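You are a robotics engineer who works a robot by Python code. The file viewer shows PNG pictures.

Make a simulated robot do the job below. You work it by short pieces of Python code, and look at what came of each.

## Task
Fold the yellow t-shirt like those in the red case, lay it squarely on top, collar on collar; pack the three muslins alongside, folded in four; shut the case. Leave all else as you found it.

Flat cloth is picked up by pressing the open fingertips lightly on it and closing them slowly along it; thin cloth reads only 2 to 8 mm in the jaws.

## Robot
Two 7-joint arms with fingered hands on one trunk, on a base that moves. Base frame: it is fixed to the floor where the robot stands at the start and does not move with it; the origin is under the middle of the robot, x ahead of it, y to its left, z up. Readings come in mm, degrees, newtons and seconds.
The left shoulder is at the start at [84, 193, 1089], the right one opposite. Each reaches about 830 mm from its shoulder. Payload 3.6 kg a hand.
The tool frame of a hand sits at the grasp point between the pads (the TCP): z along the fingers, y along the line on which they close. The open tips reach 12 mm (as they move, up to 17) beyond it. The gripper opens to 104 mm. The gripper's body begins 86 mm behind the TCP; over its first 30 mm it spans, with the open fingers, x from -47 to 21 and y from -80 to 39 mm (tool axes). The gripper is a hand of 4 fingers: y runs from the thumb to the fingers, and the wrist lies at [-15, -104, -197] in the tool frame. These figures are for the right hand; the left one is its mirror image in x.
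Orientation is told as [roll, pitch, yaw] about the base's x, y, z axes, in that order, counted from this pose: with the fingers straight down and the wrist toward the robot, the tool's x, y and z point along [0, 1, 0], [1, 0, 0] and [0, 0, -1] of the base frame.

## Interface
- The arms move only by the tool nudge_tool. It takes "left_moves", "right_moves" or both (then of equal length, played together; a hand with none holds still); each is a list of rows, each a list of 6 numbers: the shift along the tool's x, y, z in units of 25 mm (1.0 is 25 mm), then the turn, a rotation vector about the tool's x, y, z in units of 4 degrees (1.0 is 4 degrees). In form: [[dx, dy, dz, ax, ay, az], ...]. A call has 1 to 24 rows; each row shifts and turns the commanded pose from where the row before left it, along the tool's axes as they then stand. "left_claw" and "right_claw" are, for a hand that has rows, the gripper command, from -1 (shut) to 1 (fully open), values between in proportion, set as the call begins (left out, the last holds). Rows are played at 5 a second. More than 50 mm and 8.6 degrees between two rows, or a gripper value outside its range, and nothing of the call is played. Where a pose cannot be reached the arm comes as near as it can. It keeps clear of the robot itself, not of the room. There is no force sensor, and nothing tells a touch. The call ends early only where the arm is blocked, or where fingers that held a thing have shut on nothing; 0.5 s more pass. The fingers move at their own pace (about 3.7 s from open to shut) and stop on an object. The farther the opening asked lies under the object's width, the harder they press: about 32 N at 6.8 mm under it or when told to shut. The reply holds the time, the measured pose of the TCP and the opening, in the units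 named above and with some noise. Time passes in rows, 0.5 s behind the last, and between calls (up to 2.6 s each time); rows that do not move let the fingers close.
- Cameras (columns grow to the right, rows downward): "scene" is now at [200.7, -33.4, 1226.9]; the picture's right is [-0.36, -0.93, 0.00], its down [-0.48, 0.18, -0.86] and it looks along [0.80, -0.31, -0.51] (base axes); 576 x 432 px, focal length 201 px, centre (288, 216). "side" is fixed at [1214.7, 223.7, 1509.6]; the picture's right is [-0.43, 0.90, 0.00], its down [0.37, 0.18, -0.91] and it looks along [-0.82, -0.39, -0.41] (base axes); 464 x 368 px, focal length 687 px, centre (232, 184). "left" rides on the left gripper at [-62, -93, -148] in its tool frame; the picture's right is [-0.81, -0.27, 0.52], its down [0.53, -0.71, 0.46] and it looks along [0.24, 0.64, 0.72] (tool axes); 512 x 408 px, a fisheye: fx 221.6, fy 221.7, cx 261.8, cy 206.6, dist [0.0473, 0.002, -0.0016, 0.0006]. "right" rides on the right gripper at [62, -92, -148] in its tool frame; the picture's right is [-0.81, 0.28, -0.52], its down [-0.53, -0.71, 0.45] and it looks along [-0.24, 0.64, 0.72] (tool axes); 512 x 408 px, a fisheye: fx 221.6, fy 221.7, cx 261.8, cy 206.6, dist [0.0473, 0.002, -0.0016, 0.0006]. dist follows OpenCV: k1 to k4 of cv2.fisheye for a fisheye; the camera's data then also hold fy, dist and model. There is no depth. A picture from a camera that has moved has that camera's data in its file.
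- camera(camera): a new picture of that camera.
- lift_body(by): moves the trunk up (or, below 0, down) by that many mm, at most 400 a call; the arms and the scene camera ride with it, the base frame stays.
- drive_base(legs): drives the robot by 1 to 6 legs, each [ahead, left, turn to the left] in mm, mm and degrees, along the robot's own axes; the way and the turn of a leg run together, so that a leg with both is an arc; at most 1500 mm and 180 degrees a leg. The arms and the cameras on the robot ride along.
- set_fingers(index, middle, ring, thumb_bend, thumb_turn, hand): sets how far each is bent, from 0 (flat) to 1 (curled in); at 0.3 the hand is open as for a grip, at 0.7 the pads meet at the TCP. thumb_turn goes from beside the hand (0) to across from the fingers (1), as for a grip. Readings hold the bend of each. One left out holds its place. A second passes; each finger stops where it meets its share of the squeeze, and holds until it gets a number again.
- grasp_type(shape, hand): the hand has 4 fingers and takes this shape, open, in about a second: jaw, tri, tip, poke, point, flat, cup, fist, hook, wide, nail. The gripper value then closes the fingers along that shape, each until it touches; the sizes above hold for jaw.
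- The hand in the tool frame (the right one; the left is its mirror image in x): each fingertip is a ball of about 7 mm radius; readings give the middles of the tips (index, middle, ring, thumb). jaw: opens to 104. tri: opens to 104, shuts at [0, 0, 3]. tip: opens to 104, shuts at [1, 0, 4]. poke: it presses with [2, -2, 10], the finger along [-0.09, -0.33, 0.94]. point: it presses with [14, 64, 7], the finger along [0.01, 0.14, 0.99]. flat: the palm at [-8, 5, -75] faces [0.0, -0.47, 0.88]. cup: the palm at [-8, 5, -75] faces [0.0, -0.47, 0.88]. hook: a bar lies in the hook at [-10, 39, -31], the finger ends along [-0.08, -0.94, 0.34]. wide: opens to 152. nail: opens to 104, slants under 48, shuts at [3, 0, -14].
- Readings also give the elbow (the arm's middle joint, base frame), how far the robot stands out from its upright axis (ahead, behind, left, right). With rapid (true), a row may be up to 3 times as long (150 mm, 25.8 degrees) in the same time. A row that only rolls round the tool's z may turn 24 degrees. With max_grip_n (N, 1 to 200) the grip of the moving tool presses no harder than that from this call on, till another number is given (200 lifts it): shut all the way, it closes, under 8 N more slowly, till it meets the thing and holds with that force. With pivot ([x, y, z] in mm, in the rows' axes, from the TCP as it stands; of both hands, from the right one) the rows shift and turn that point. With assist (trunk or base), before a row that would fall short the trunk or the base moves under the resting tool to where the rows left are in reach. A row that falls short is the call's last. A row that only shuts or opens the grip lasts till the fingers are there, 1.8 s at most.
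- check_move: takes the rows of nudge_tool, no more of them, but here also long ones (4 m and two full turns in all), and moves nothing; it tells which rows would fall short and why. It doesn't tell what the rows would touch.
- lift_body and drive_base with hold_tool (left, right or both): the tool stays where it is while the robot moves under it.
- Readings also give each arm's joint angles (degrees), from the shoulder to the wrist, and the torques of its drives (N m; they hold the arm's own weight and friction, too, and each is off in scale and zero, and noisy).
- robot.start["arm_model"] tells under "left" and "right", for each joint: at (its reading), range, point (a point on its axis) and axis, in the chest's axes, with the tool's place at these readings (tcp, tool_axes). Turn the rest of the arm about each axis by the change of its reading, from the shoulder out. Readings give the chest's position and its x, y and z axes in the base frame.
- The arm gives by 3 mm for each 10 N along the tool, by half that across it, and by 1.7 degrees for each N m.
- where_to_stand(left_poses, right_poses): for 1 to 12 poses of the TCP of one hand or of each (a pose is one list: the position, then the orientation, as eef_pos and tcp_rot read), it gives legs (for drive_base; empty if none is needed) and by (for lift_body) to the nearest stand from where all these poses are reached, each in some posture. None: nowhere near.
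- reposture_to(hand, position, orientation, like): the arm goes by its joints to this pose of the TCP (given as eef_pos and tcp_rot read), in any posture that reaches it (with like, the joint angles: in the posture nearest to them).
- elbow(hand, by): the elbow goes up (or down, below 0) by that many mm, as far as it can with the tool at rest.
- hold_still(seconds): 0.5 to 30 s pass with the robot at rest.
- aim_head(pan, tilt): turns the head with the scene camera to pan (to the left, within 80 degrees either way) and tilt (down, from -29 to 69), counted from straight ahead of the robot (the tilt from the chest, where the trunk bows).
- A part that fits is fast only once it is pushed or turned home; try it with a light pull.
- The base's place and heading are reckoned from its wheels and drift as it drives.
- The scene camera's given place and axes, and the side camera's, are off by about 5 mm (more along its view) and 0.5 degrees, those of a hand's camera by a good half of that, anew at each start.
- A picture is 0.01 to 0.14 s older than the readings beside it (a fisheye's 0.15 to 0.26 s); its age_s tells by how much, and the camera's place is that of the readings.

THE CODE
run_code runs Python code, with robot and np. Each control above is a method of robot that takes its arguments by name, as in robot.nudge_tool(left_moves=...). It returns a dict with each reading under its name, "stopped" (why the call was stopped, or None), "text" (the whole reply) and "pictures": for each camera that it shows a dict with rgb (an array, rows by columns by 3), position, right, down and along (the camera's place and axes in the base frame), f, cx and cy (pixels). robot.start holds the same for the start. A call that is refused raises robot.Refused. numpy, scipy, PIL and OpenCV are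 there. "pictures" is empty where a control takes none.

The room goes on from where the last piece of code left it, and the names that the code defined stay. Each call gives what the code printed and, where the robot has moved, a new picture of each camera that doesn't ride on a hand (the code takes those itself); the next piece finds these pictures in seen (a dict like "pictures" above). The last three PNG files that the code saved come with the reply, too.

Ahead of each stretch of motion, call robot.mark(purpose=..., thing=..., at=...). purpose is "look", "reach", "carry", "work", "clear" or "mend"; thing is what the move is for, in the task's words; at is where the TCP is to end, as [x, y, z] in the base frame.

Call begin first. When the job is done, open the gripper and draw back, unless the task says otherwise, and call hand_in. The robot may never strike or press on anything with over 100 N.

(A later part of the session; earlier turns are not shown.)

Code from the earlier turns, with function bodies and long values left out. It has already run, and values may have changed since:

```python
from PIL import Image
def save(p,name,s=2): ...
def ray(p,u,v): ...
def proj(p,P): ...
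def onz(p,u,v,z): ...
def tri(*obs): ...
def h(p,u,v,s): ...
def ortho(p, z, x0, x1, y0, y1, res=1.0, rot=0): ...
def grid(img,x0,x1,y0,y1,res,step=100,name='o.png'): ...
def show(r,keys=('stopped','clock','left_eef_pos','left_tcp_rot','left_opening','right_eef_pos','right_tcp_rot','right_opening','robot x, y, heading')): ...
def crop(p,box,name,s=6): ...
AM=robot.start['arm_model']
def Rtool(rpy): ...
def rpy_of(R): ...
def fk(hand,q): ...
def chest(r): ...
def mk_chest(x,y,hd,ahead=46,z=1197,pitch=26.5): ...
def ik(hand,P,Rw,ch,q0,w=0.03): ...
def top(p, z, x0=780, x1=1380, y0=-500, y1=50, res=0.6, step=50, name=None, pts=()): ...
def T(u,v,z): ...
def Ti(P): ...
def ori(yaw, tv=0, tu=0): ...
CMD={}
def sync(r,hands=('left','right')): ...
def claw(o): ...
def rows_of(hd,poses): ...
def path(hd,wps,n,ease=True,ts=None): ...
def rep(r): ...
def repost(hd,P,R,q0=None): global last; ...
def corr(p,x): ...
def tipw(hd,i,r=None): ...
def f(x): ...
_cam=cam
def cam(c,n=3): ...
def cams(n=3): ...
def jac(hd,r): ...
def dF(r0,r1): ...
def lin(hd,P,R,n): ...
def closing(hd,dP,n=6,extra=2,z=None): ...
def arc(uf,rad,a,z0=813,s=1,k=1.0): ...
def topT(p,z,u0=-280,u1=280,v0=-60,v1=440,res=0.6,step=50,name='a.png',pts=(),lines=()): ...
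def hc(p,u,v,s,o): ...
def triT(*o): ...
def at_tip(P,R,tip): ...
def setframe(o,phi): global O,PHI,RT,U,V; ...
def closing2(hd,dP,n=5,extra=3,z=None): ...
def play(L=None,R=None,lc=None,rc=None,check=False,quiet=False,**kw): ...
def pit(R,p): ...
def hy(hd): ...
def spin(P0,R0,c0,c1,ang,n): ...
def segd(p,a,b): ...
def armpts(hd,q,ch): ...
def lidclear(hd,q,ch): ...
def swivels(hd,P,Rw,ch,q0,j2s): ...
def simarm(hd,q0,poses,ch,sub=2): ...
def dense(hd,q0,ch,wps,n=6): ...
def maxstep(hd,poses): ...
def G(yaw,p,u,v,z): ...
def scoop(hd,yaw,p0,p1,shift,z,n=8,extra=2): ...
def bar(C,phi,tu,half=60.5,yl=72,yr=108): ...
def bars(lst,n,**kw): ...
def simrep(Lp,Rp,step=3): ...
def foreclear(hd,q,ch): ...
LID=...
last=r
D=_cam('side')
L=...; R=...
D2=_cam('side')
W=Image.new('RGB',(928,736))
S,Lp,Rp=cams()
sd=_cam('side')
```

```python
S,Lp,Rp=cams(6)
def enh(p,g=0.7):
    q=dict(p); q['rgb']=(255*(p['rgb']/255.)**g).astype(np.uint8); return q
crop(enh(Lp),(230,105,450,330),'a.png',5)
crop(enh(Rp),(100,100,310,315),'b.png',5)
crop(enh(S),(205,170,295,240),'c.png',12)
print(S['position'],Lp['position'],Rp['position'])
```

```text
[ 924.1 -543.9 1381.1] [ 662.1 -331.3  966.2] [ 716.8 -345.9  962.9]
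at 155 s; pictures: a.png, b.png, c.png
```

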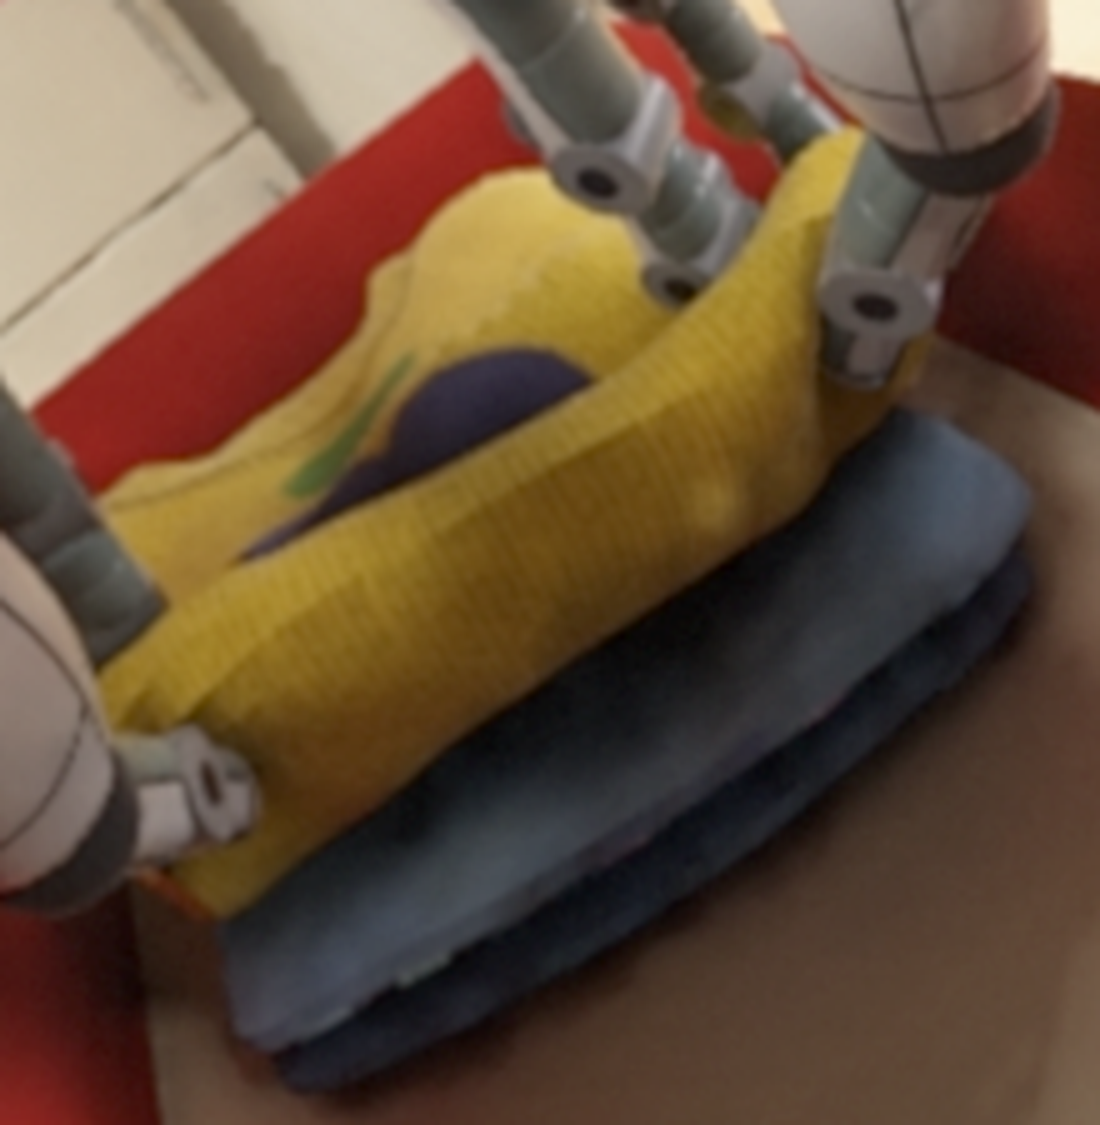

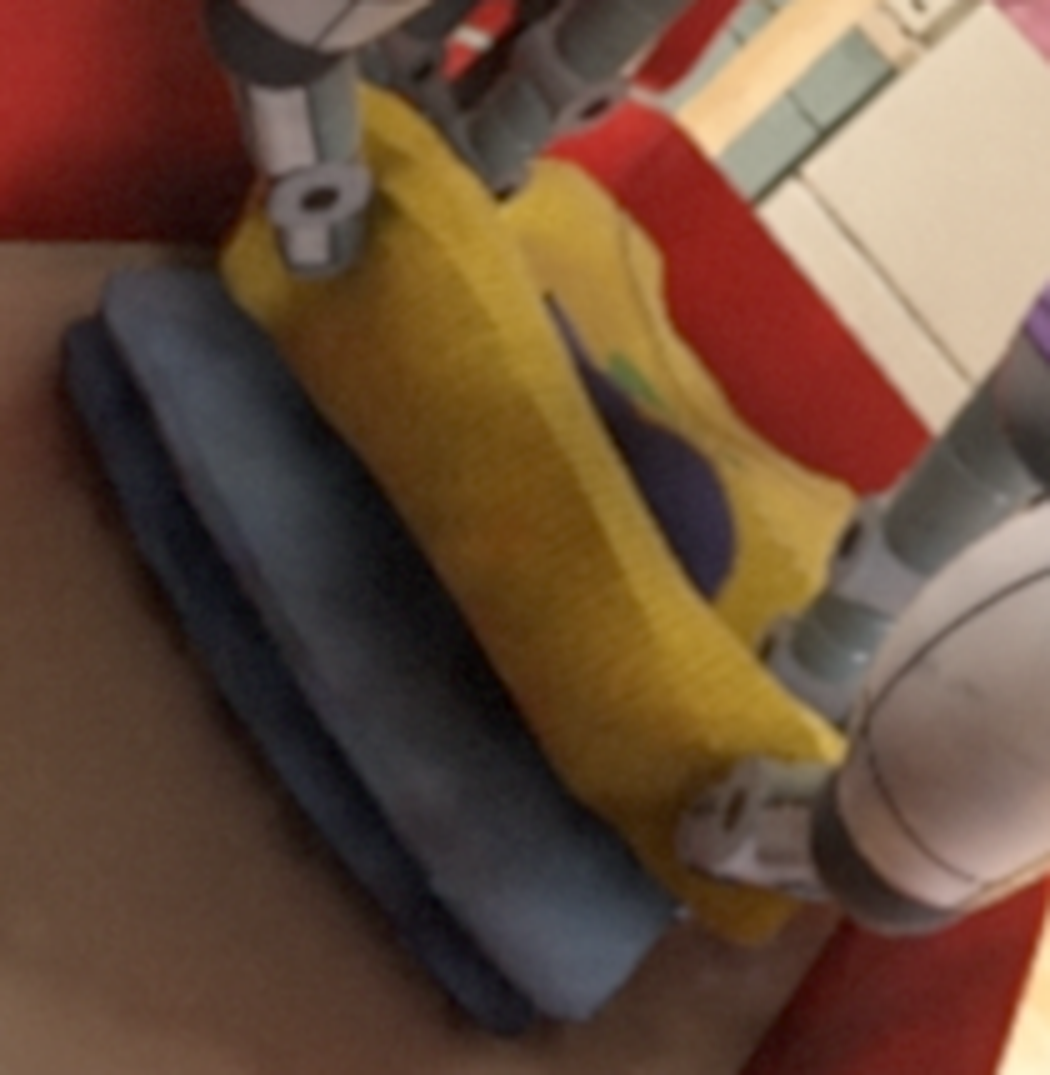

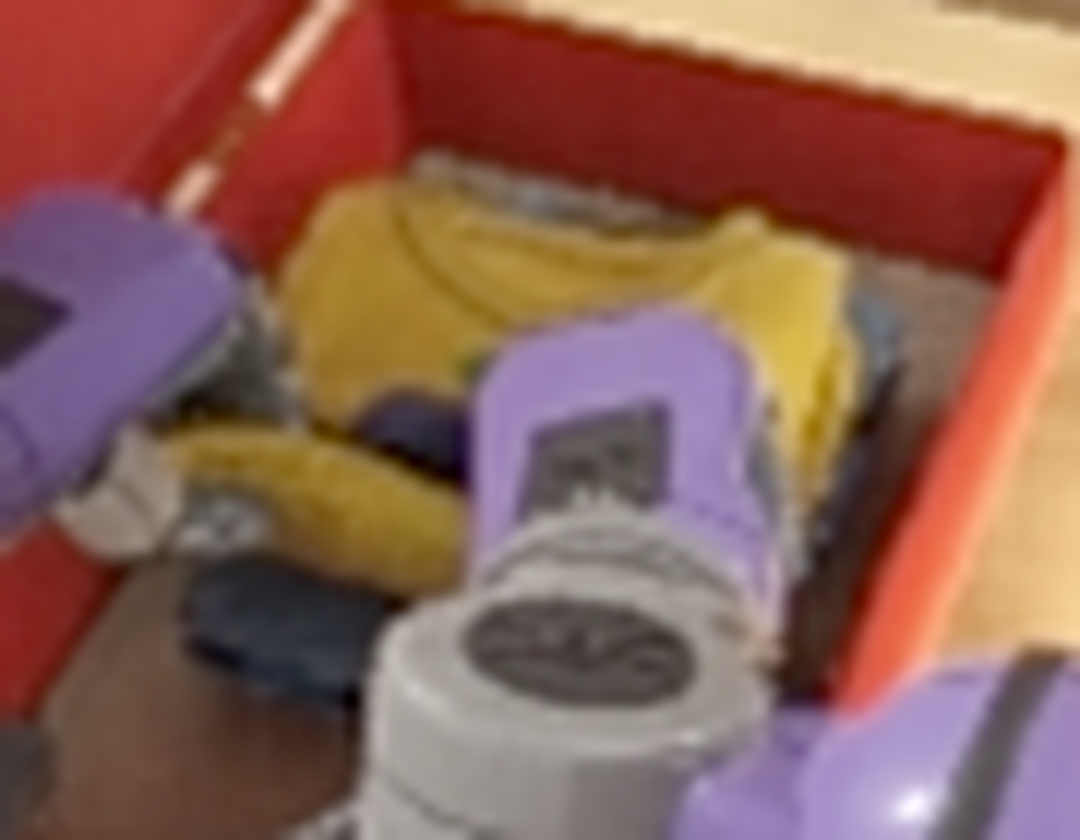

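```python
oL=(230,105);oR=(100,100);oS=(205,170)
print('neck R',tri(hc(Lp,372,275,5,oL),hc(Rp,850,490,5,oR),hc(S,748,212,12,oS)))
print('neck L',tri(hc(Lp,130,468,5,oL),hc(Rp,660,265,5,oR),hc(S,425,190,12,oS)))
print('leaf L end',tri(hc(Lp,283,493,5,oL),hc(Rp,612,355,5,oR),hc(S,458,365,12,oS)))
print('blue near L',tri(hc(Lp,240,1030,5,oL),hc(Rp,105,300,5,oR),hc(S,185,630,12,oS)))
print('blue near R',tri(hc(Lp,1030,505,5,oL),hc(Rp,580,1018,5,oR)))
print('lip corner L',tri(hc(Lp,225,915,5,oL),hc(Rp,222,270,5,oR)))
for z in(845,855,865):
    print(z,'shoulderL',onz(*hc(S,335,190,12,oS),z).round(),onz(*hc(S,280,290,12,oS),z).round(),'shoulderR',onz(*hc(S,842,255,12,oS),z).round(),onz(*hc(S,855,400,12,oS),z).round(), 'Rcam shL',onz(*hc(Rp,560,160,5,oR),z).round(),'Lcam shR',onz(*hc(Lp,500,172,5,oL),z).round())
print('blue R shoulder',onz(*hc(S,880,285,12,oS),836).round(),onz(*hc(S,900,340,12,oS),836).round(),'blue neck L',onz(*hc(S,530,195,12,oS),836).round())
print('case floor far',onz(*hc(S,412,150,12,oS),805).round(),onz(*hc(S,995,280,12,oS),805).round())
print('case rim far R',onz(*hc(S,1062,130,12,oS),880).round())
```

```text
neck R (array([706.5, -34.5, 853.3]), [0.5, 2.0, 0.6])
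neck L (array([621. , -65.8, 865.9]), [1.3, 2.4, 1.4])
leaf L end (array([ 651.6, -127.2,  863.5]), [0.5, 0.6, 0.1])
blue near L (array([ 596.1, -212. ,  829.2]), [3.4, 0.8, 0.6])
blue near R (array([ 749. , -220. ,  825.7]), [1.8, 1.8])
lip corner L (array([ 602.9, -195.8,  842. ]), [0.7, 0.6])
845 shoulderL [575. -52. 845.] [577. -97. 845.] shoulderR [740. -39. 845.] [762. -95. 845.] Rcam shL [558. -20. 845.] Lcam shR [762. -14. 845.]
855 shoulderL [581. -61. 855.] [ 584. -105.  855.] shoulderR [744. -48. 855.] [ 765. -104.  855.] Rcam shL [571. -48. 855.] Lcam shR [753. -40. 855.]
865 shoulderL [588. -70. 865.] [ 590. -114.  865.] shoulderR [747. -57. 865.] [ 768. -112.  865.] Rcam shL [585. -76. 865.] Lcam shR [745. -67. 865.]
blue R shoulder [752. -40. 836.] [765. -61. 836.] blue neck L [631. -30. 836.]
case floor far [566.  10. 805.] [779.   1. 805.]
case rim far R [801.  -3. 880.]
at 155 s; pictures: none, as the robot has not moved
```

```python
print(np.array(LID).round(0)); print(AM['left']['range'],AM['right']['range'])
print(foreclear('left',last['left_joint angles'],chest(last)),[a.round() for a in armpts('left',last['left_joint angles'],chest(last))])
```

```text
[[ 549. -404.  883.]
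 [ 538. -404.  930.]
 [ 527. -404.  980.]
 [ 516. -404. 1030.]
 [ 505. -404. 1075.]
 [ 495. -404. 1120.]
 [ 532. -380.  883.]
 [ 521. -380.  930.]
 [ 510. -380.  980.]
 [ 499. -380. 1030.]
 [ 488. -380. 1075.]
 [ 496. -380. 1120.]
 [ 533. -356.  883.]
 [ 522. -356.  930.]
 [ 511. -356.  980.]
 [ 500. -356. 1030.]
 [ 489. -356. 1075.]
 [ 497. -356. 1120.]
 [ 534. -331.  883.]
 [ 523. -331.  930.]
 [ 512. -331.  980.]
 [ 501. -331. 1030.]
 [ 490. -331. 1075.]
 [ 498. -331. 1120.]
 [ 534. -307.  883.]
 [ 523. -307.  930.]
 [ 512. -307.  980.]
 [ 501. -307. 1030.]
 [ 490. -307. 1075.]
 [ 498. -307. 1120.]
 [ 535. -283.  883.]
 [ 524. -283.  930.]
 [ 513. -283.  980.]
 [ 502. -283. 1030.]
 [ 491. -283. 1075.]
 [ 499. -283. 1120.]
 [ 536. -259.  883.]
 [ 525. -259.  930.]
 [ 514. -259.  980.]
 [ 503. -259. 1030.]
 [ 492. -259. 1075.]
 [ 500. -259. 1120.]
 [ 537. -234.  883.]
 [ 526. -234.  930.]
 [ 515. -234.  980.]
 [ 504. -234. 1030.]
 [ 493. -234. 1075.]
 [ 501. -234. 1120.]
 [ 538. -210.  883.]
 [ 527. -210.  930.]
 [ 516. -210.  980.]
 [ 505. -210. 1030.]
 [ 494. -210. 1075.]
 [ 502. -210. 1120.]
 [ 539. -186.  883.]
 [ 528. -186.  930.]
 [ 517. -186.  980.]
 [ 506. -186. 1030.]
 [ 495. -186. 1075.]
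 [ 503. -186. 1120.]
 [ 539. -162.  883.]
 [ 528. -162.  930.]
 [ 517. -162.  980.]
 [ 506. -162. 1030.]
 [ 495. -162. 1075.]
 [ 503. -162. 1120.]
 [ 540. -137.  883.]
 [ 529. -137.  930.]
 [ 518. -137.  980.]
 [ 507. -137. 1030.]
 [ 496. -137. 1075.]
 [ 504. -137. 1120.]
 [ 541. -113.  883.]
 [ 530. -113.  930.]
 [ 519. -113.  980.]
 [ 508. -113. 1030.]
 [ 497. -113. 1075.]
 [ 505. -113. 1120.]
 [ 542.  -89.  883.]
 [ 531.  -89.  930.]
 [ 520.  -89.  980.]
 [ 509.  -89. 1030.]
 [ 498.  -89. 1075.]
 [ 506.  -89. 1120.]
 [ 543.  -65.  883.]
 [ 532.  -65.  930.]
 [ 521.  -65.  980.]
 [ 510.  -65. 1030.]
 [ 499.  -65. 1075.]
 [ 507.  -65. 1120.]
 [ 544.  -40.  883.]
 [ 533.  -40.  930.]
 [ 522.  -40.  980.]
 [ 511.  -40. 1030.]
 [ 500.  -40. 1075.]
 [ 508.  -40. 1120.]
 [ 545.  -16.  883.]
 [ 534.  -16.  930.]
 [ 523.  -16.  980.]
 [ 512.  -16. 1030.]
 [ 501.  -16. 1075.]
 [ 509.  -16. 1120.]
 [ 563.    8.  883.]
 [ 552.    8.  930.]
 [ 541.    8.  980.]
 [ 530.    8. 1030.]
 [ 519.    8. 1075.]
 [ 509.    8. 1120.]
 [ 488. -250. 1148.]
 [ 488. -200. 1148.]
 [ 488. -150. 1148.]]
[[-66.0, 170.0], [-23.0, 147.0], [-147.0, 147.0], [2.0, 144.0], [-164.0, 164.0], [-115.0, 115.0], [-172.0, 172.0]] [[-66.0, 170.0], [-23.0, 147.0], [-147.0, 147.0], [2.0, 144.0], [-164.0, 164.0], [-115.0, 115.0], [-172.0, 172.0]]
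62 [array([ 757., -672., 1266.]), array([ 551., -641., 1032.]), array([ 584., -354., 1011.]), array([ 617., -181.,  872.])]
at 155 s; pictures: none, as the robot has not moved
```

```python
LID=[np.array(p)+np.array([-7*(8-p[1])/412,0,0]) for p in LID]
ch=chest(last); qL=np.array(last['left_joint angles']); qR=np.array(last['right_joint angles'])
for s in swivels('left',*CMD['left'],ch,qL,[40,33,26,19,12,5,0]): print(s,foreclear('left',s[0],ch))
qL2=swivels('left',*CMD['left'],ch,qL,[30,20])[-1][0]
L,R=bars([([680,-155,920],-3,22),([684,-105,972],-4,18),([688,-45,1015],-5,14)],12,yl=84,yr=116)
for hd,q0,PP in(('left',qL2,L),('right',qR,R)):
    for (q,e),p in zip(simarm(hd,q0,PP,ch),PP): print(hd,p[0].round(),q.round(),round(e,1),foreclear(hd,q,ch),lidclear(hd,q,ch))
```

```text
(array([ 30.,  40., -27.,  97.,  34., -30.,   5.]), np.float64(0.0), array([ 552., -642., 1031.]), 67) 69
(array([ 27.,  33., -18.,  97.,  38., -34.,  -7.]), np.float64(0.0), array([ 582., -644., 1008.]), 70) 74
(array([ 25.,  26., -10.,  97.,  40., -39., -17.]), np.float64(0.0), array([ 612., -642.,  990.]), 74) 77
(array([ 24.,  19.,  -2.,  97.,  40., -44., -26.]), np.float64(0.0), array([ 644., -636.,  977.]), 77) 77
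(array([ 24.,  12.,   4.,  97.,  39., -49., -34.]), np.float64(0.0), array([ 676., -626.,  968.]), 77) 83
(array([ 25.,   5.,  11.,  97.,  38., -54., -41.]), np.float64(0.0), array([ 708., -612.,  963.]), 77) 84
(array([ 26.,   0.,  16.,  97.,  36., -57., -47.]), np.float64(0.0), array([ 730., -600.,  963.]), 77) 85
left [ 616. -177.  882.] [ 25.  20.  -3.  97.  39. -46. -24.] 0.0 81 79
left [ 617. -170.  894.] [ 27.  20.  -4.  97.  38. -48. -22.] 0.0 86 82
left [ 619. -161.  907.] [ 30.  20.  -4.  97.  38. -51. -21.] 0.0 88 85
left [ 620. -150.  922.] [ 33.  19.  -5.  97.  37. -54. -20.] 0.0 91 91
left [ 621. -137.  938.] [ 37.  19.  -6.  95.  36. -57. -18.] 0.0 96 94
left [ 622. -122.  953.] [ 42.  18.  -7.  93.  35. -60. -17.] 0.0 93 93
left [ 623. -106.  968.] [ 46.  18.  -8.  90.  35. -62. -17.] 0.0 91 91
left [624. -90. 981.] [ 51.  17.  -9.  86.  35. -64. -17.] 0.0 93 93
left [625. -75. 992.] [ 55.  16. -10.  82.  34. -66. -17.] 0.0 97 95
left [ 626.  -61. 1002.] [ 59.  15. -11.  78.  34. -66. -17.] 0.0 101 97
left [ 627.  -49. 1009.] [ 62.  14. -12.  74.  34. -67. -18.] 0.0 105 98
left [ 628.  -40. 1015.] [ 65.  13. -12.  71.  34. -67. -18.] 0.0 108 99
right [ 737. -182.  882.] [ 57.   5. -74.  87. -17. -76.  65.] 0.0 281 202
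right [ 738. -175.  894.] [ 58.   5. -73.  88. -16. -77.  64.] 0.0 286 202
right [ 739. -167.  907.] [ 59.   6. -71.  89. -13. -78.  62.] 0.0 292 204
right [ 741. -157.  922.] [ 61.   6. -70.  89. -11. -79.  60.] 0.0 299 207
right [ 742. -144.  938.] [ 63.   6. -68.  89.  -7. -79.  58.] 0.0 300 211
right [ 743. -129.  953.] [ 65.   6. -66.  88.  -4. -79.  56.] 0.0 298 216
right [ 744. -114.  968.] [ 67.   5. -64.  86.  -1. -79.  54.] 0.0 298 219
right [745. -99. 981.] [ 70.   5. -62.  83.   2. -79.  52.] 0.0 298 222
right [746. -84. 992.] [ 72.   5. -60.  81.   5. -78.  50.] 0.0 299 223
right [ 747.  -71. 1002.] [ 74.   4. -59.  78.   7. -77.  48.] 0.0 301 221
right [ 748.  -60. 1009.] [ 75.   3. -58.  75.   9. -76.  47.] 0.0 302 219
right [ 748.  -50. 1015.] [ 77.   3. -57.  73.  10. -76.  46.] 0.0 304 218
at 155 s; pictures: none, as the robot has not moved
```

```python
robot.mark(purpose='mend',thing='yellow t-shirt',at=[627,-41,1015])
last=robot.elbow(hand='left',by=-50); rep(last)
L,R=bars([([680,-155,920],-3,22),([684,-105,972],-4,18),([687,-48,1015],-4,14)],10,yl=84,yr=116)
print(maxstep('left',L))
play(L,R)
S,Lp,Rp=cams()
crop(enh(S),(195,110,315,240),'a.png',8); save(enh(Lp),'l.png',2); save(enh(Rp),'r.png',2)
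```

```text
t=156.3 stopped=None
 left uvz=[-394.6 -104.8  871.3] err=[ 1.4  0.9 -0.7] ang=0.3 open=0.0 q=[24.2, 22.8, -6.5, 96.3, 40.4, -40.9, -21.4] el=[-324. -558.  983.]
   tips=[[-1.1, 8.0, 3.5], [10.9, 4.5, 5.5], [26.5, -0.2, 0.3], [-0.9, -13.8, 3.1]] tq=[8.32, 4.87, 4.72, 6.05, -0.53, 1.04, 0.23]
 right uvz=[-274.8  -93.7  871.1] err=[ 0.7  0.2 -0.9] ang=0.3 open=0.0 q=[55.7, 5.1, -75.0, 86.0, -19.3, -75.3, 66.5] el=[  90. -241. 1026.]
   tips=[[5.4, 3.9, 4.7], [-6.2, 3.7, 5.8], [-27.7, -0.8, 0.2], [3.1, -15.7, 4.2]] tq=[10.92, -3.15, 4.79, 5.37, -0.93, -0.24, -0.19] 
 chest [948.3, -642.1, 1272.4] [951.6, -659.2, 104.3]
(np.float64(25.516006201850196), np.float64(1.4285698757813052))
t=158.7 stopped=None
 left uvz=[-401.3   33.4 1014.4] err=[ 1.9  0.7 -0.6] ang=0.3 open=0.0 q=[64.3, 15.6, -15.7, 72.3, 35.4, -65.6, -14.3] el=[-352. -378. 1082.]
   tips=[[-1.2, 7.4, 4.0], [10.7, 3.9, 5.0], [26.5, -0.2, 0.3], [-0.9, -13.8, 3.1]] tq=[16.73, 2.73, 3.5, 6.19, -0.59, 1.16, 0.25]
 right uvz=[-282.1   41.8 1014.5] err=[ 0.4  1.5 -0.5] ang=0.2 open=0.0 q=[76.2, 3.1, -56.3, 73.2, 10.4, -74.8, 44.3] el=[  54. -174. 1120.]
   tips=[[5.4, 3.9, 4.7], [-6.2, 3.7, 5.8], [-27.7, -0.8, 0.2], [2.8, -16.9, 3.9]] tq=[15.8, -2.2, 5.65, 4.73, -0.94, 0.08, -0.19] 
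 chest [948.5, -642.0, 1272.8] [951.6, -659.2, 104.3]
at 159 s; pictures: scene, side, a.png, l.png, r.png
```

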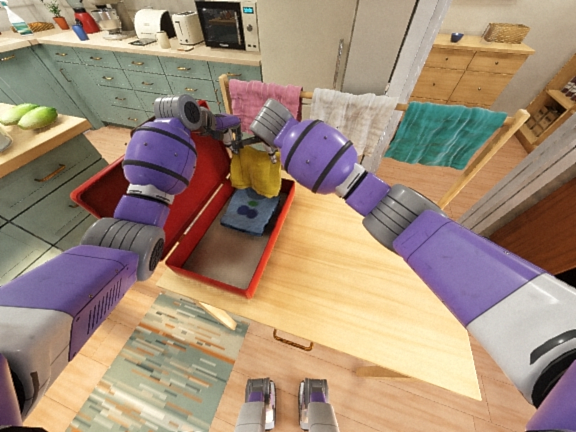

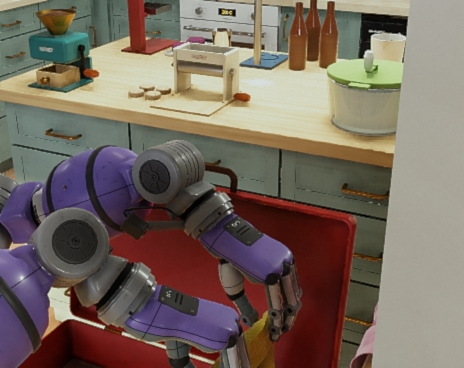

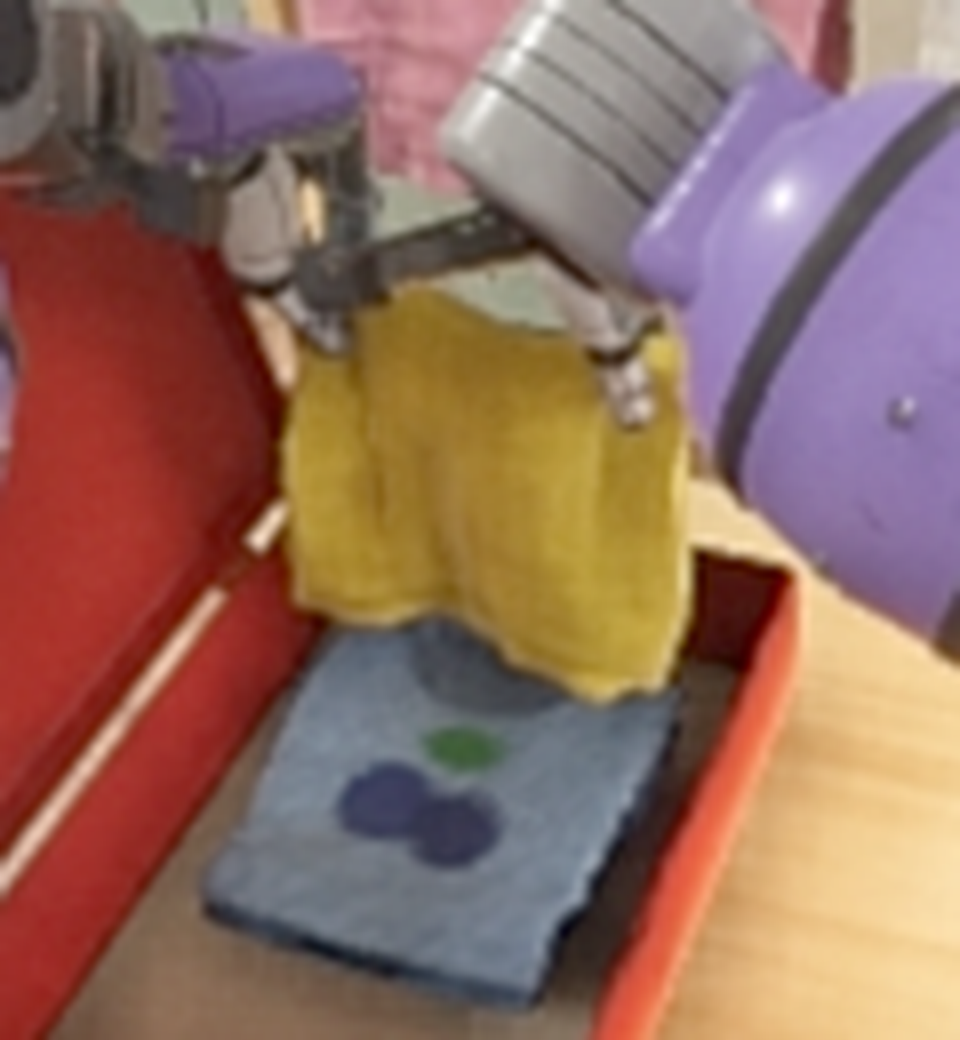

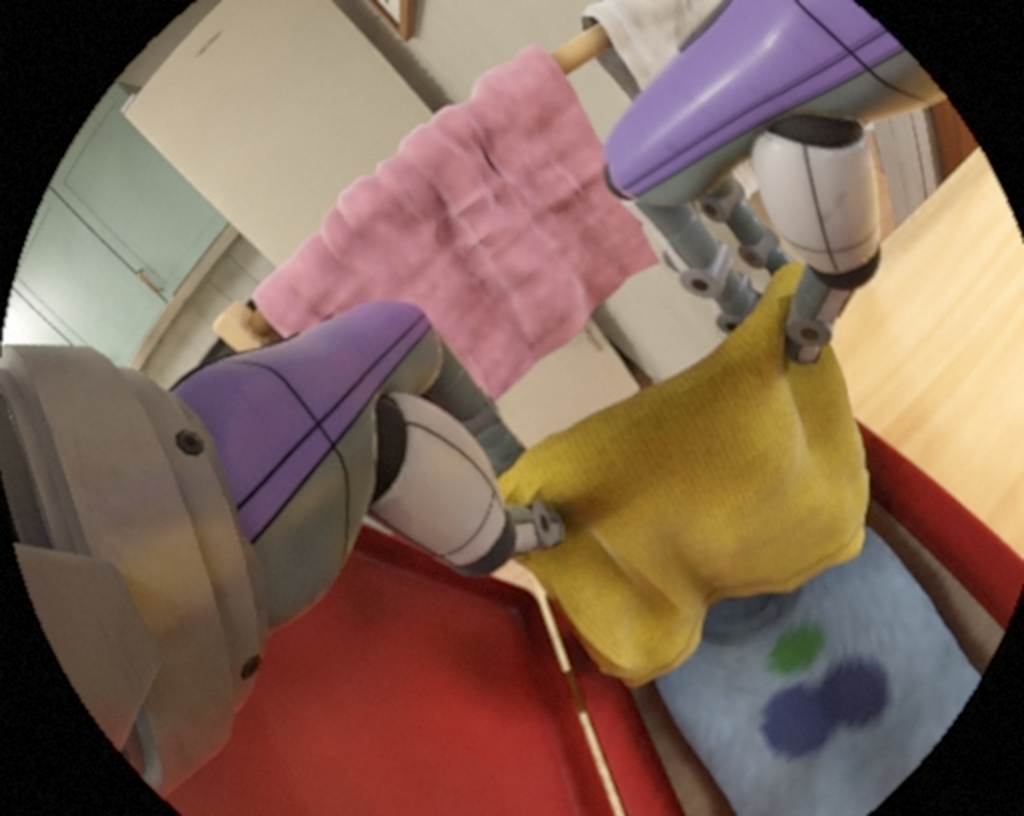

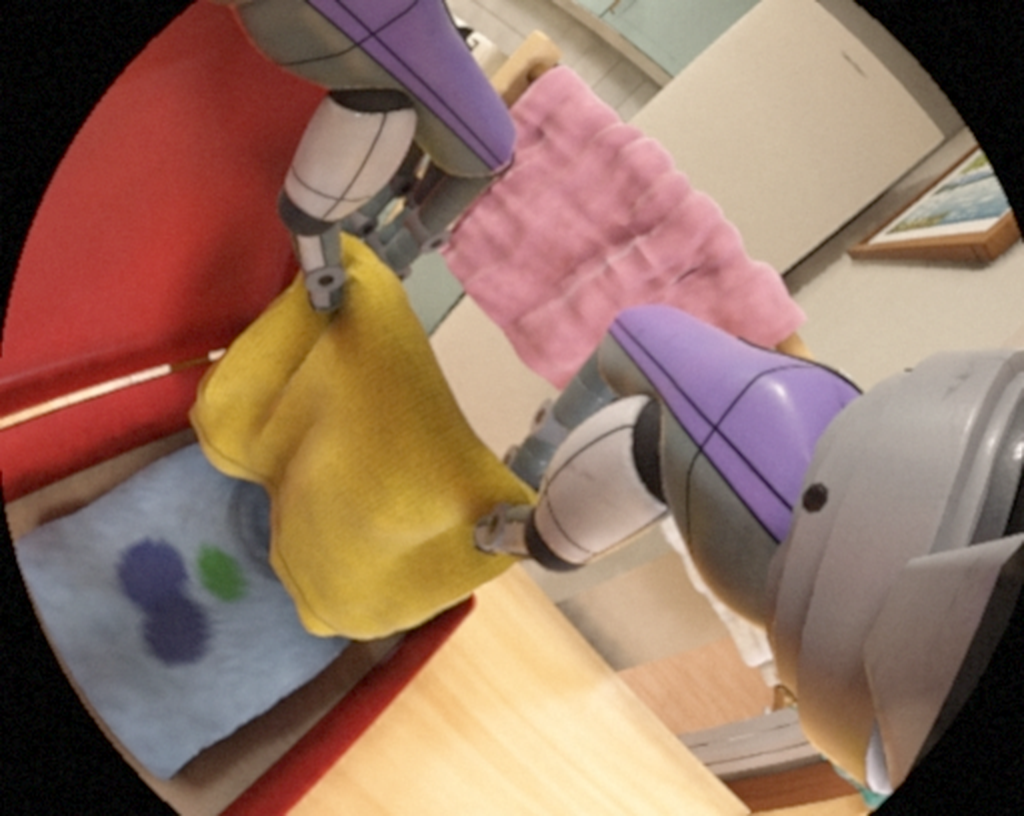

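```python
oS=(195,110)
print('bottom L',tri(h(Lp,633,685,2),h(Rp,192,415,2),hc(S,298,605,8,oS)))
print('bottom mid',tri(h(Lp,706,605,2),h(Rp,270,490,2),hc(S,450,612,8,oS)))
print('bottom R1',tri(h(Lp,858,555,2),h(Rp,312,632,2),hc(S,597,702,8,oS)))
print('bottom R2',tri(h(Lp,868,490,2),h(Rp,372,640,2),hc(S,668,685,8,oS)))
print('leaf',tri(h(Lp,797,648,2),h(Rp,220,572,2),hc(S,462,749,8,oS)))
print('berry',tri(h(Lp,848,692,2),h(Rp,176,630,2),hc(S,450,828,8,oS)),tri(h(Lp,797,720,2),h(Rp,152,575,2),hc(S,388,800,8,oS)))
print('near corners',tri(h(Rp,165,778,2),hc(S,535,995,8,oS)),tri(h(Rp,15,538,2),hc(S,205,890,8,oS)))
top(enh(Rp),836,540,820,-280,40,0.4,step=20,name='b.png');top(enh(Lp),836,540,820,-280,40,0.4,step=20,name='a.png');top(enh(S),836,540,820,-280,40,0.4,step=20,name='c.png')
```

```text
bottom L (array([592.2, -83. , 879.2]), [0.6, 1.0, 0.5])
bottom mid (array([654.3, -60.8, 867.2]), [2.4, 0.3, 0.7])
bottom R1 (array([ 739.1, -100.5,  871.9]), [1.9, 0.5, 0.5])
bottom R2 (array([767.9, -78.4, 873.2]), [2.0, 2.6, 0.9])
leaf (array([ 678.1, -112.5,  839.6]), [1.6, 1.9, 0.2])
berry (array([ 687.9, -154. ,  834.4]), [1.0, 1.1, 0.1]) (array([ 655.1, -147.6,  836.2]), [0.2, 1.2, 0.3])
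near corners (array([ 747.8, -217.5,  819.9]), [0.2, 0.1]) (array([ 594.4, -210.4,  832.3]), [3.0, 1.1])
at 159 s; pictures: b.png, a.png, c.png
```

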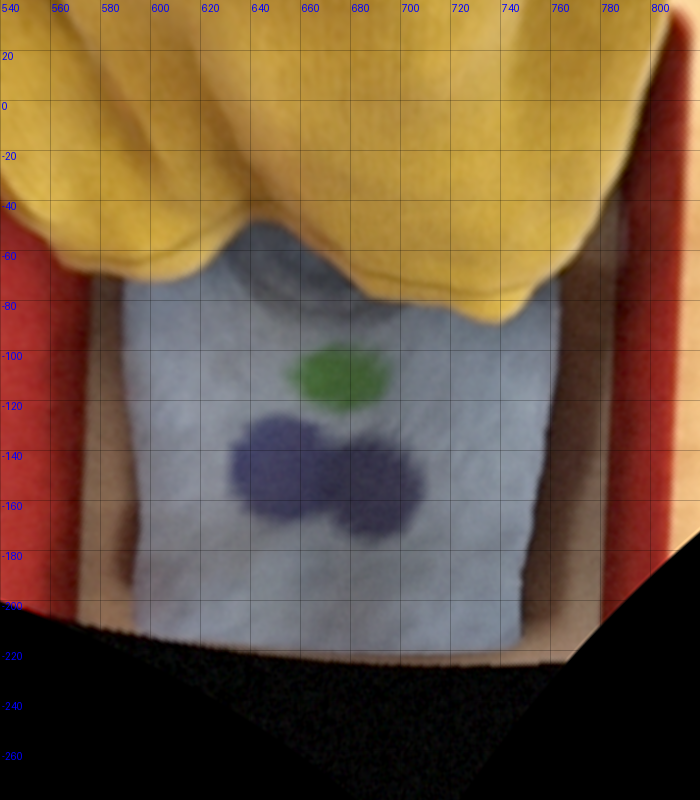

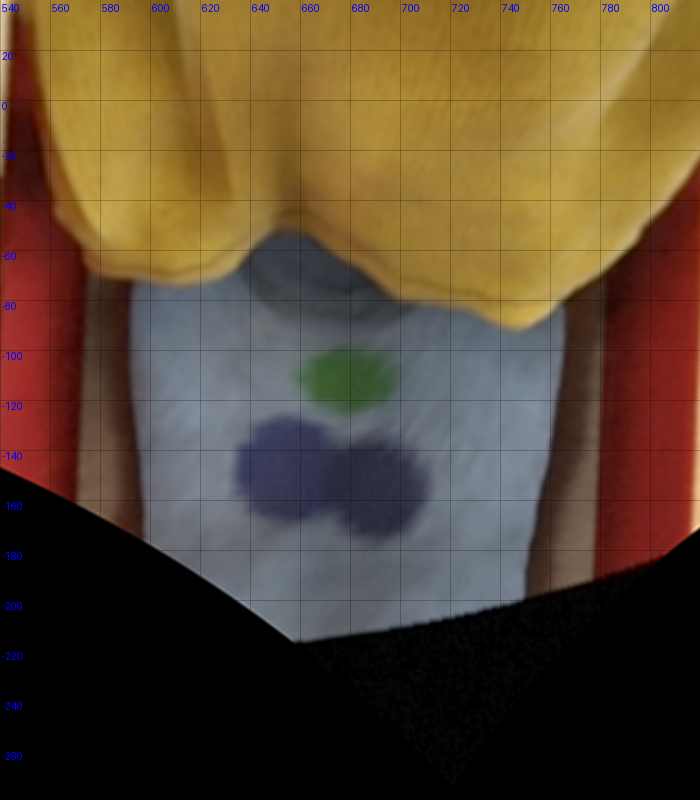

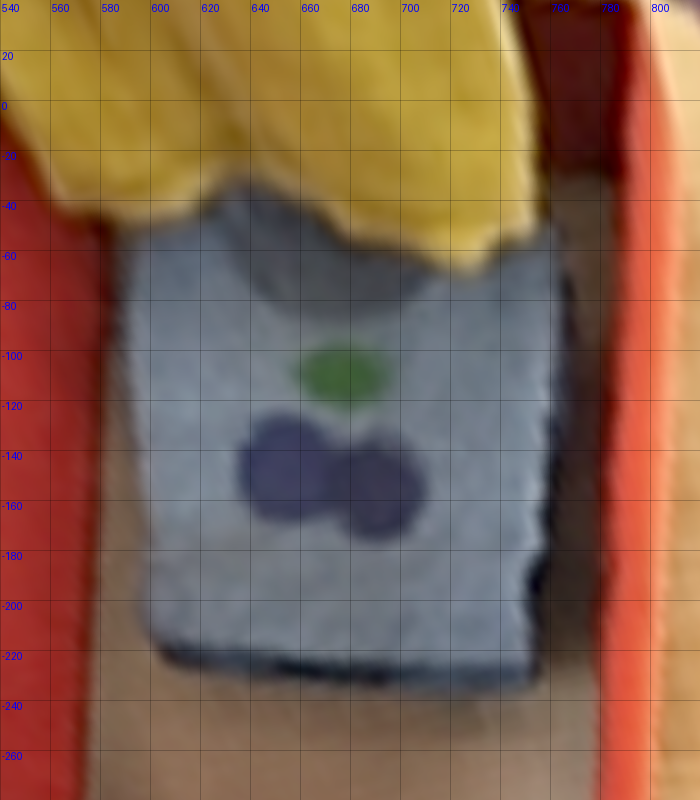

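```python
robot.mark(purpose='carry',thing='yellow t-shirt',at=[690,2,992])
L,R=bars([([689,-18,1005],-5.5,19),([690,3,992],-6.5,22)],5,yl=84,yr=116)
for hd,PP in(('left',L),('right',R)):
    q,e=simarm(hd,last[hd+'_joint angles'],PP,chest(last))[-1]; print(q.round(),e,foreclear(hd,q,chest(last)))
play(L,R,quiet=True)
S,Lp,Rp=cams()
crop(enh(S),(205,110,325,240),'a.png',8); save(enh(Lp),'l.png',2); save(enh(Rp),'r.png',2)
```

```text
[ 68.  11. -15.  54.  42. -48. -29.] 0.001036069119638797 86
[ 77.   1. -59.  61.   1. -64.  49.] 0.0011565081631821723 292
at 161 s; pictures: scene, side, a.png, l.png, r.png
```

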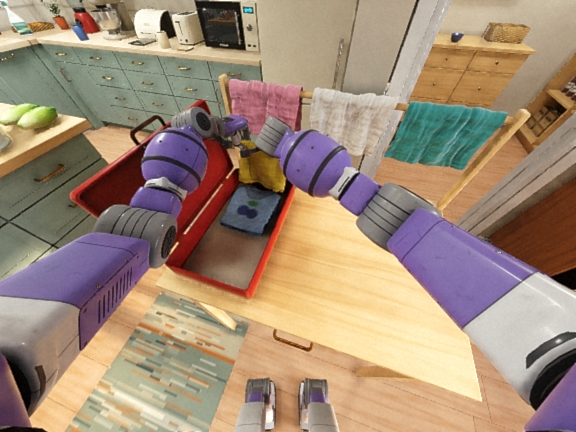

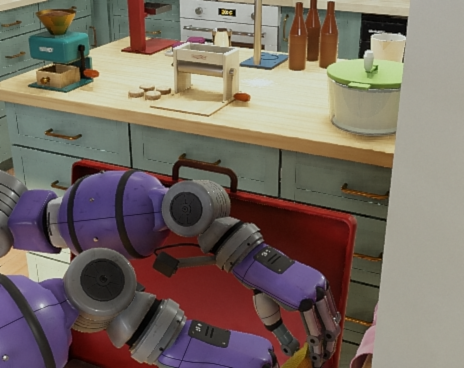

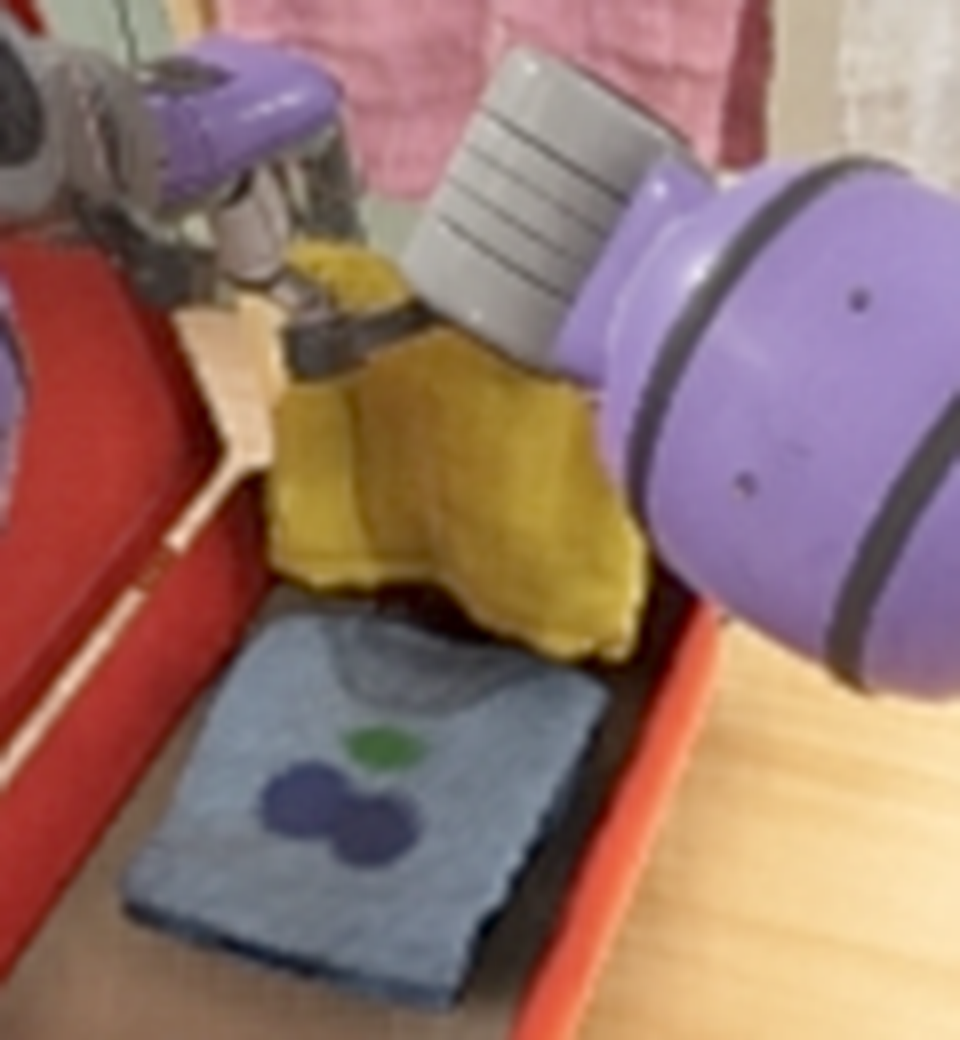

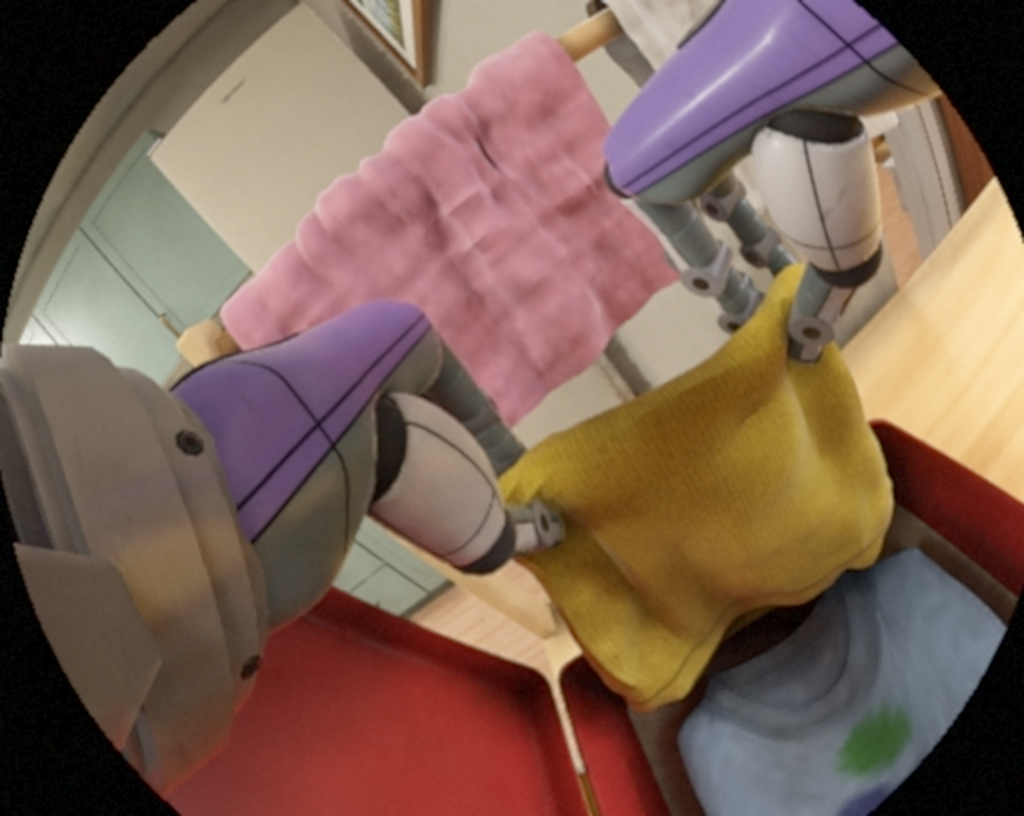

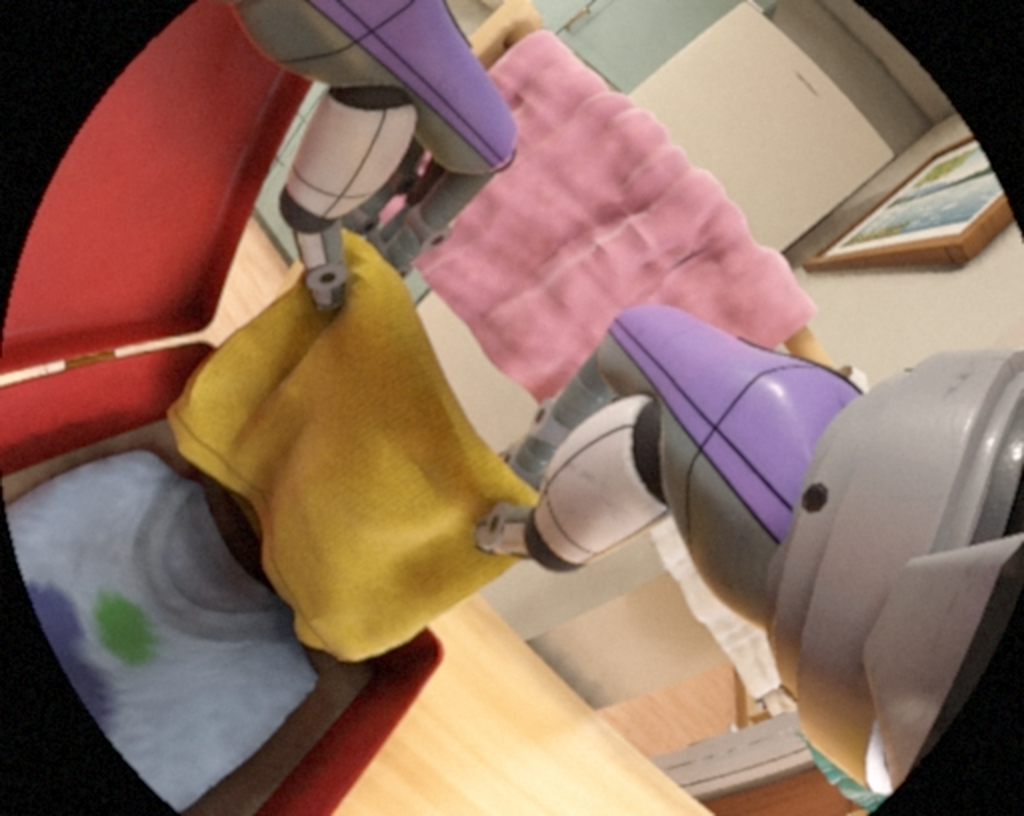

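```python
oS=(205,110)
print('bottom L',tri(h(Lp,638,708,2),h(Rp,167,410,2),hc(S,272,565,8,oS)))
print('bottom mid',tri(h(Lp,735,625,2),h(Rp,255,510,2),hc(S,435,585,8,oS)))
print('bottom R1',tri(h(Lp,872,566,2),h(Rp,300,642,2),hc(S,565,660,8,oS)))
print('bottom R2',tri(h(Lp,893,500,2),h(Rp,350,660,2),hc(S,628,658,8,oS)))
print('blue sh R',tri(h(Lp,916,549,2),h(Rp,317,680,2),hc(S,610,690,8,oS)))
print('rim corner R',tri(h(Lp,875,422,2),h(Rp,442,652,2)))
top(enh(Rp),836,540,820,-180,60,0.35,step=20,name='b.png');top(enh(S),836,540,820,-280,60,0.4,step=20,name='c.png')
```

```text
bottom L (array([589.1, -24.4, 853.1]), [2.1, 2.8, 0.5])
bottom mid (array([663.4,  -5.9, 837.6]), [2.7, 1.6, 0.4])
bottom R1 (array([741.4, -40.8, 840. ]), [1.0, 0.7, 0.3])
bottom R2 (array([771.9, -29.7, 845.7]), [5.4, 3.6, 1.4])
blue sh R (array([765.2, -50.4, 836.3]), [2.7, 3.0, 0.5])
rim corner R (array([802.2,   3.3, 873.4]), [0.4, 0.4])
at 161 s; pictures: b.png, c.png
```

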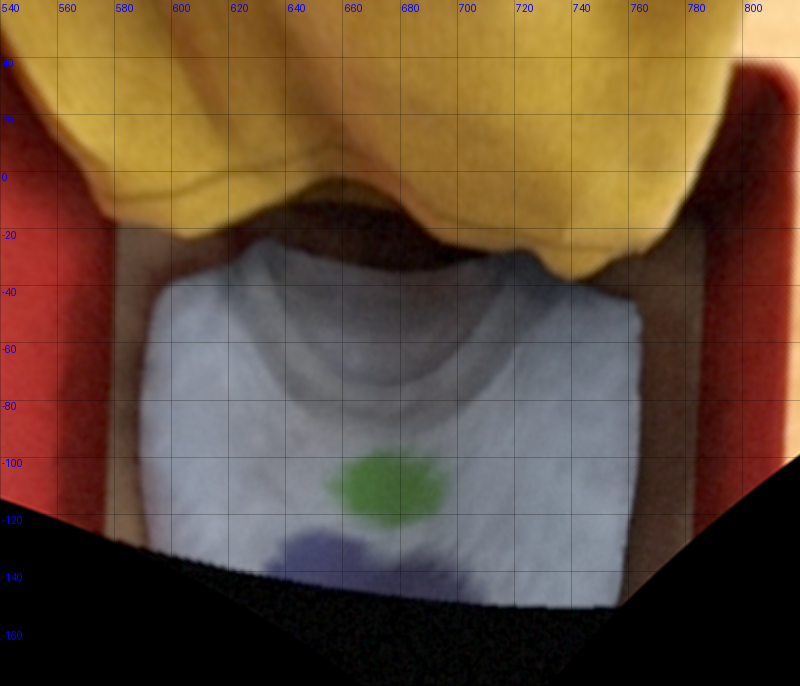

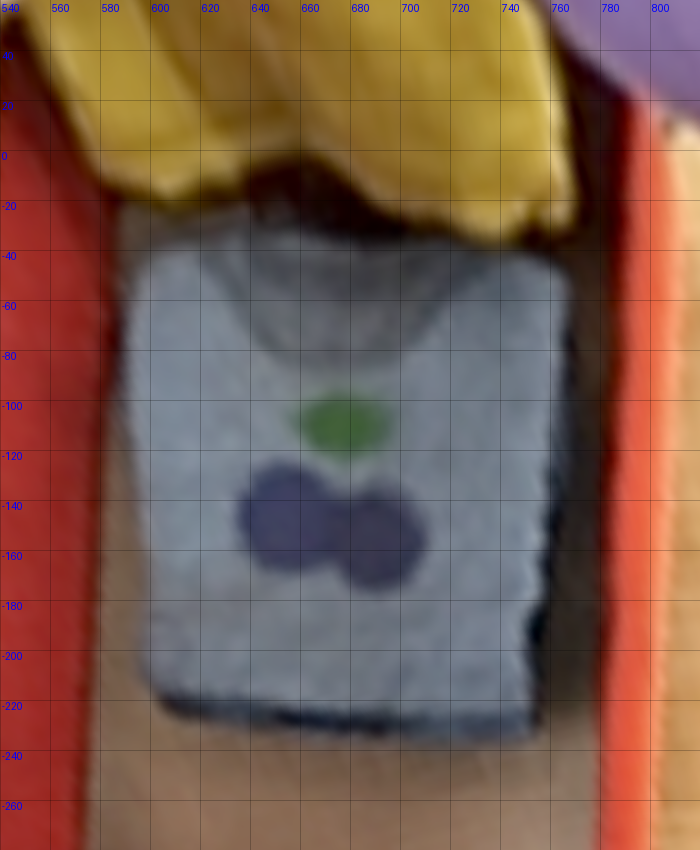

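```python
robot.mark(purpose='carry',thing='yellow t-shirt',at=[678,-163,874])
L,R=bars([([689,-22,985],-6.5,22),([687,-52,976],-6.5,23),([685,-84,957],-6.5,24),([682,-122,919],-6,25),([678,-161,875],-5.5,26)],15,yl=84,yr=116)
for hd,PP in(('left',L),('right',R)):
    sm=simarm(hd,last[hd+'_joint angles'],PP,chest(last)); print(sm[-1][0].round(),max(e for q,e in sm),[foreclear(hd,q,chest(last)) for q,e in sm])
play(L,R,quiet=True)
S,Lp,Rp=cams(5)
crop(enh(Lp),(230,105,450,330),'a.png',5)
crop(enh(Rp),(100,100,310,315),'b.png',5)
crop(enh(S),(205,170,295,240),'c.png',12); rep(last)
```

```text
[ 29.  23.  -8.  90.  48. -39. -29.] 0.1467533655095368 [86, 85, 85, 85, 84, 85, 87, 91, 89, 85, 83, 81, 77, 73, 70]
[ 57.   3. -74.  82. -21. -76.  68.] 0.16705145171319274 [292, 292, 291, 291, 290, 291, 291, 292, 291, 289, 286, 283, 279, 275, 272]
t=164.1 stopped=None
 left uvz=[-395.6  -77.4  875.2] err=[1.6 1.5 0.2] ang=0.1 open=0.0 q=[29.4, 22.2, -8.0, 90.0, 47.3, -39.6, -29.5] el=[-330. -533.  988.]
   tips=[[-1.2, 7.4, 4.0], [11.3, 5.0, 5.0], [26.5, -0.2, 0.3], [-0.9, -13.8, 3.1]] tq=[9.88, 5.6, 4.27, 5.96, -0.25, 1.24, 0.16]
 right uvz=[-275.6  -73.6  874.4] err=[ 0.8  0.9 -0.6] ang=0.5 open=0.0 q=[56.6, 3.4, -73.8, 82.1, -21.0, -75.7, 67.9] el=[  79. -240. 1029.]
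   tips=[[5.4, 3.9, 4.7], [-6.2, 3.7, 5.8], [-27.7, -0.8, 0.2], [2.8, -16.2, 4.4]] tq=[10.62, -3.9, 4.49, 5.13, -1.02, -0.16, -0.13] 
 chest [948.4, -641.9, 1271.9] [951.6, -659.2, 104.3]
at 164 s; pictures: scene, side, a.png, b.png, c.png
```

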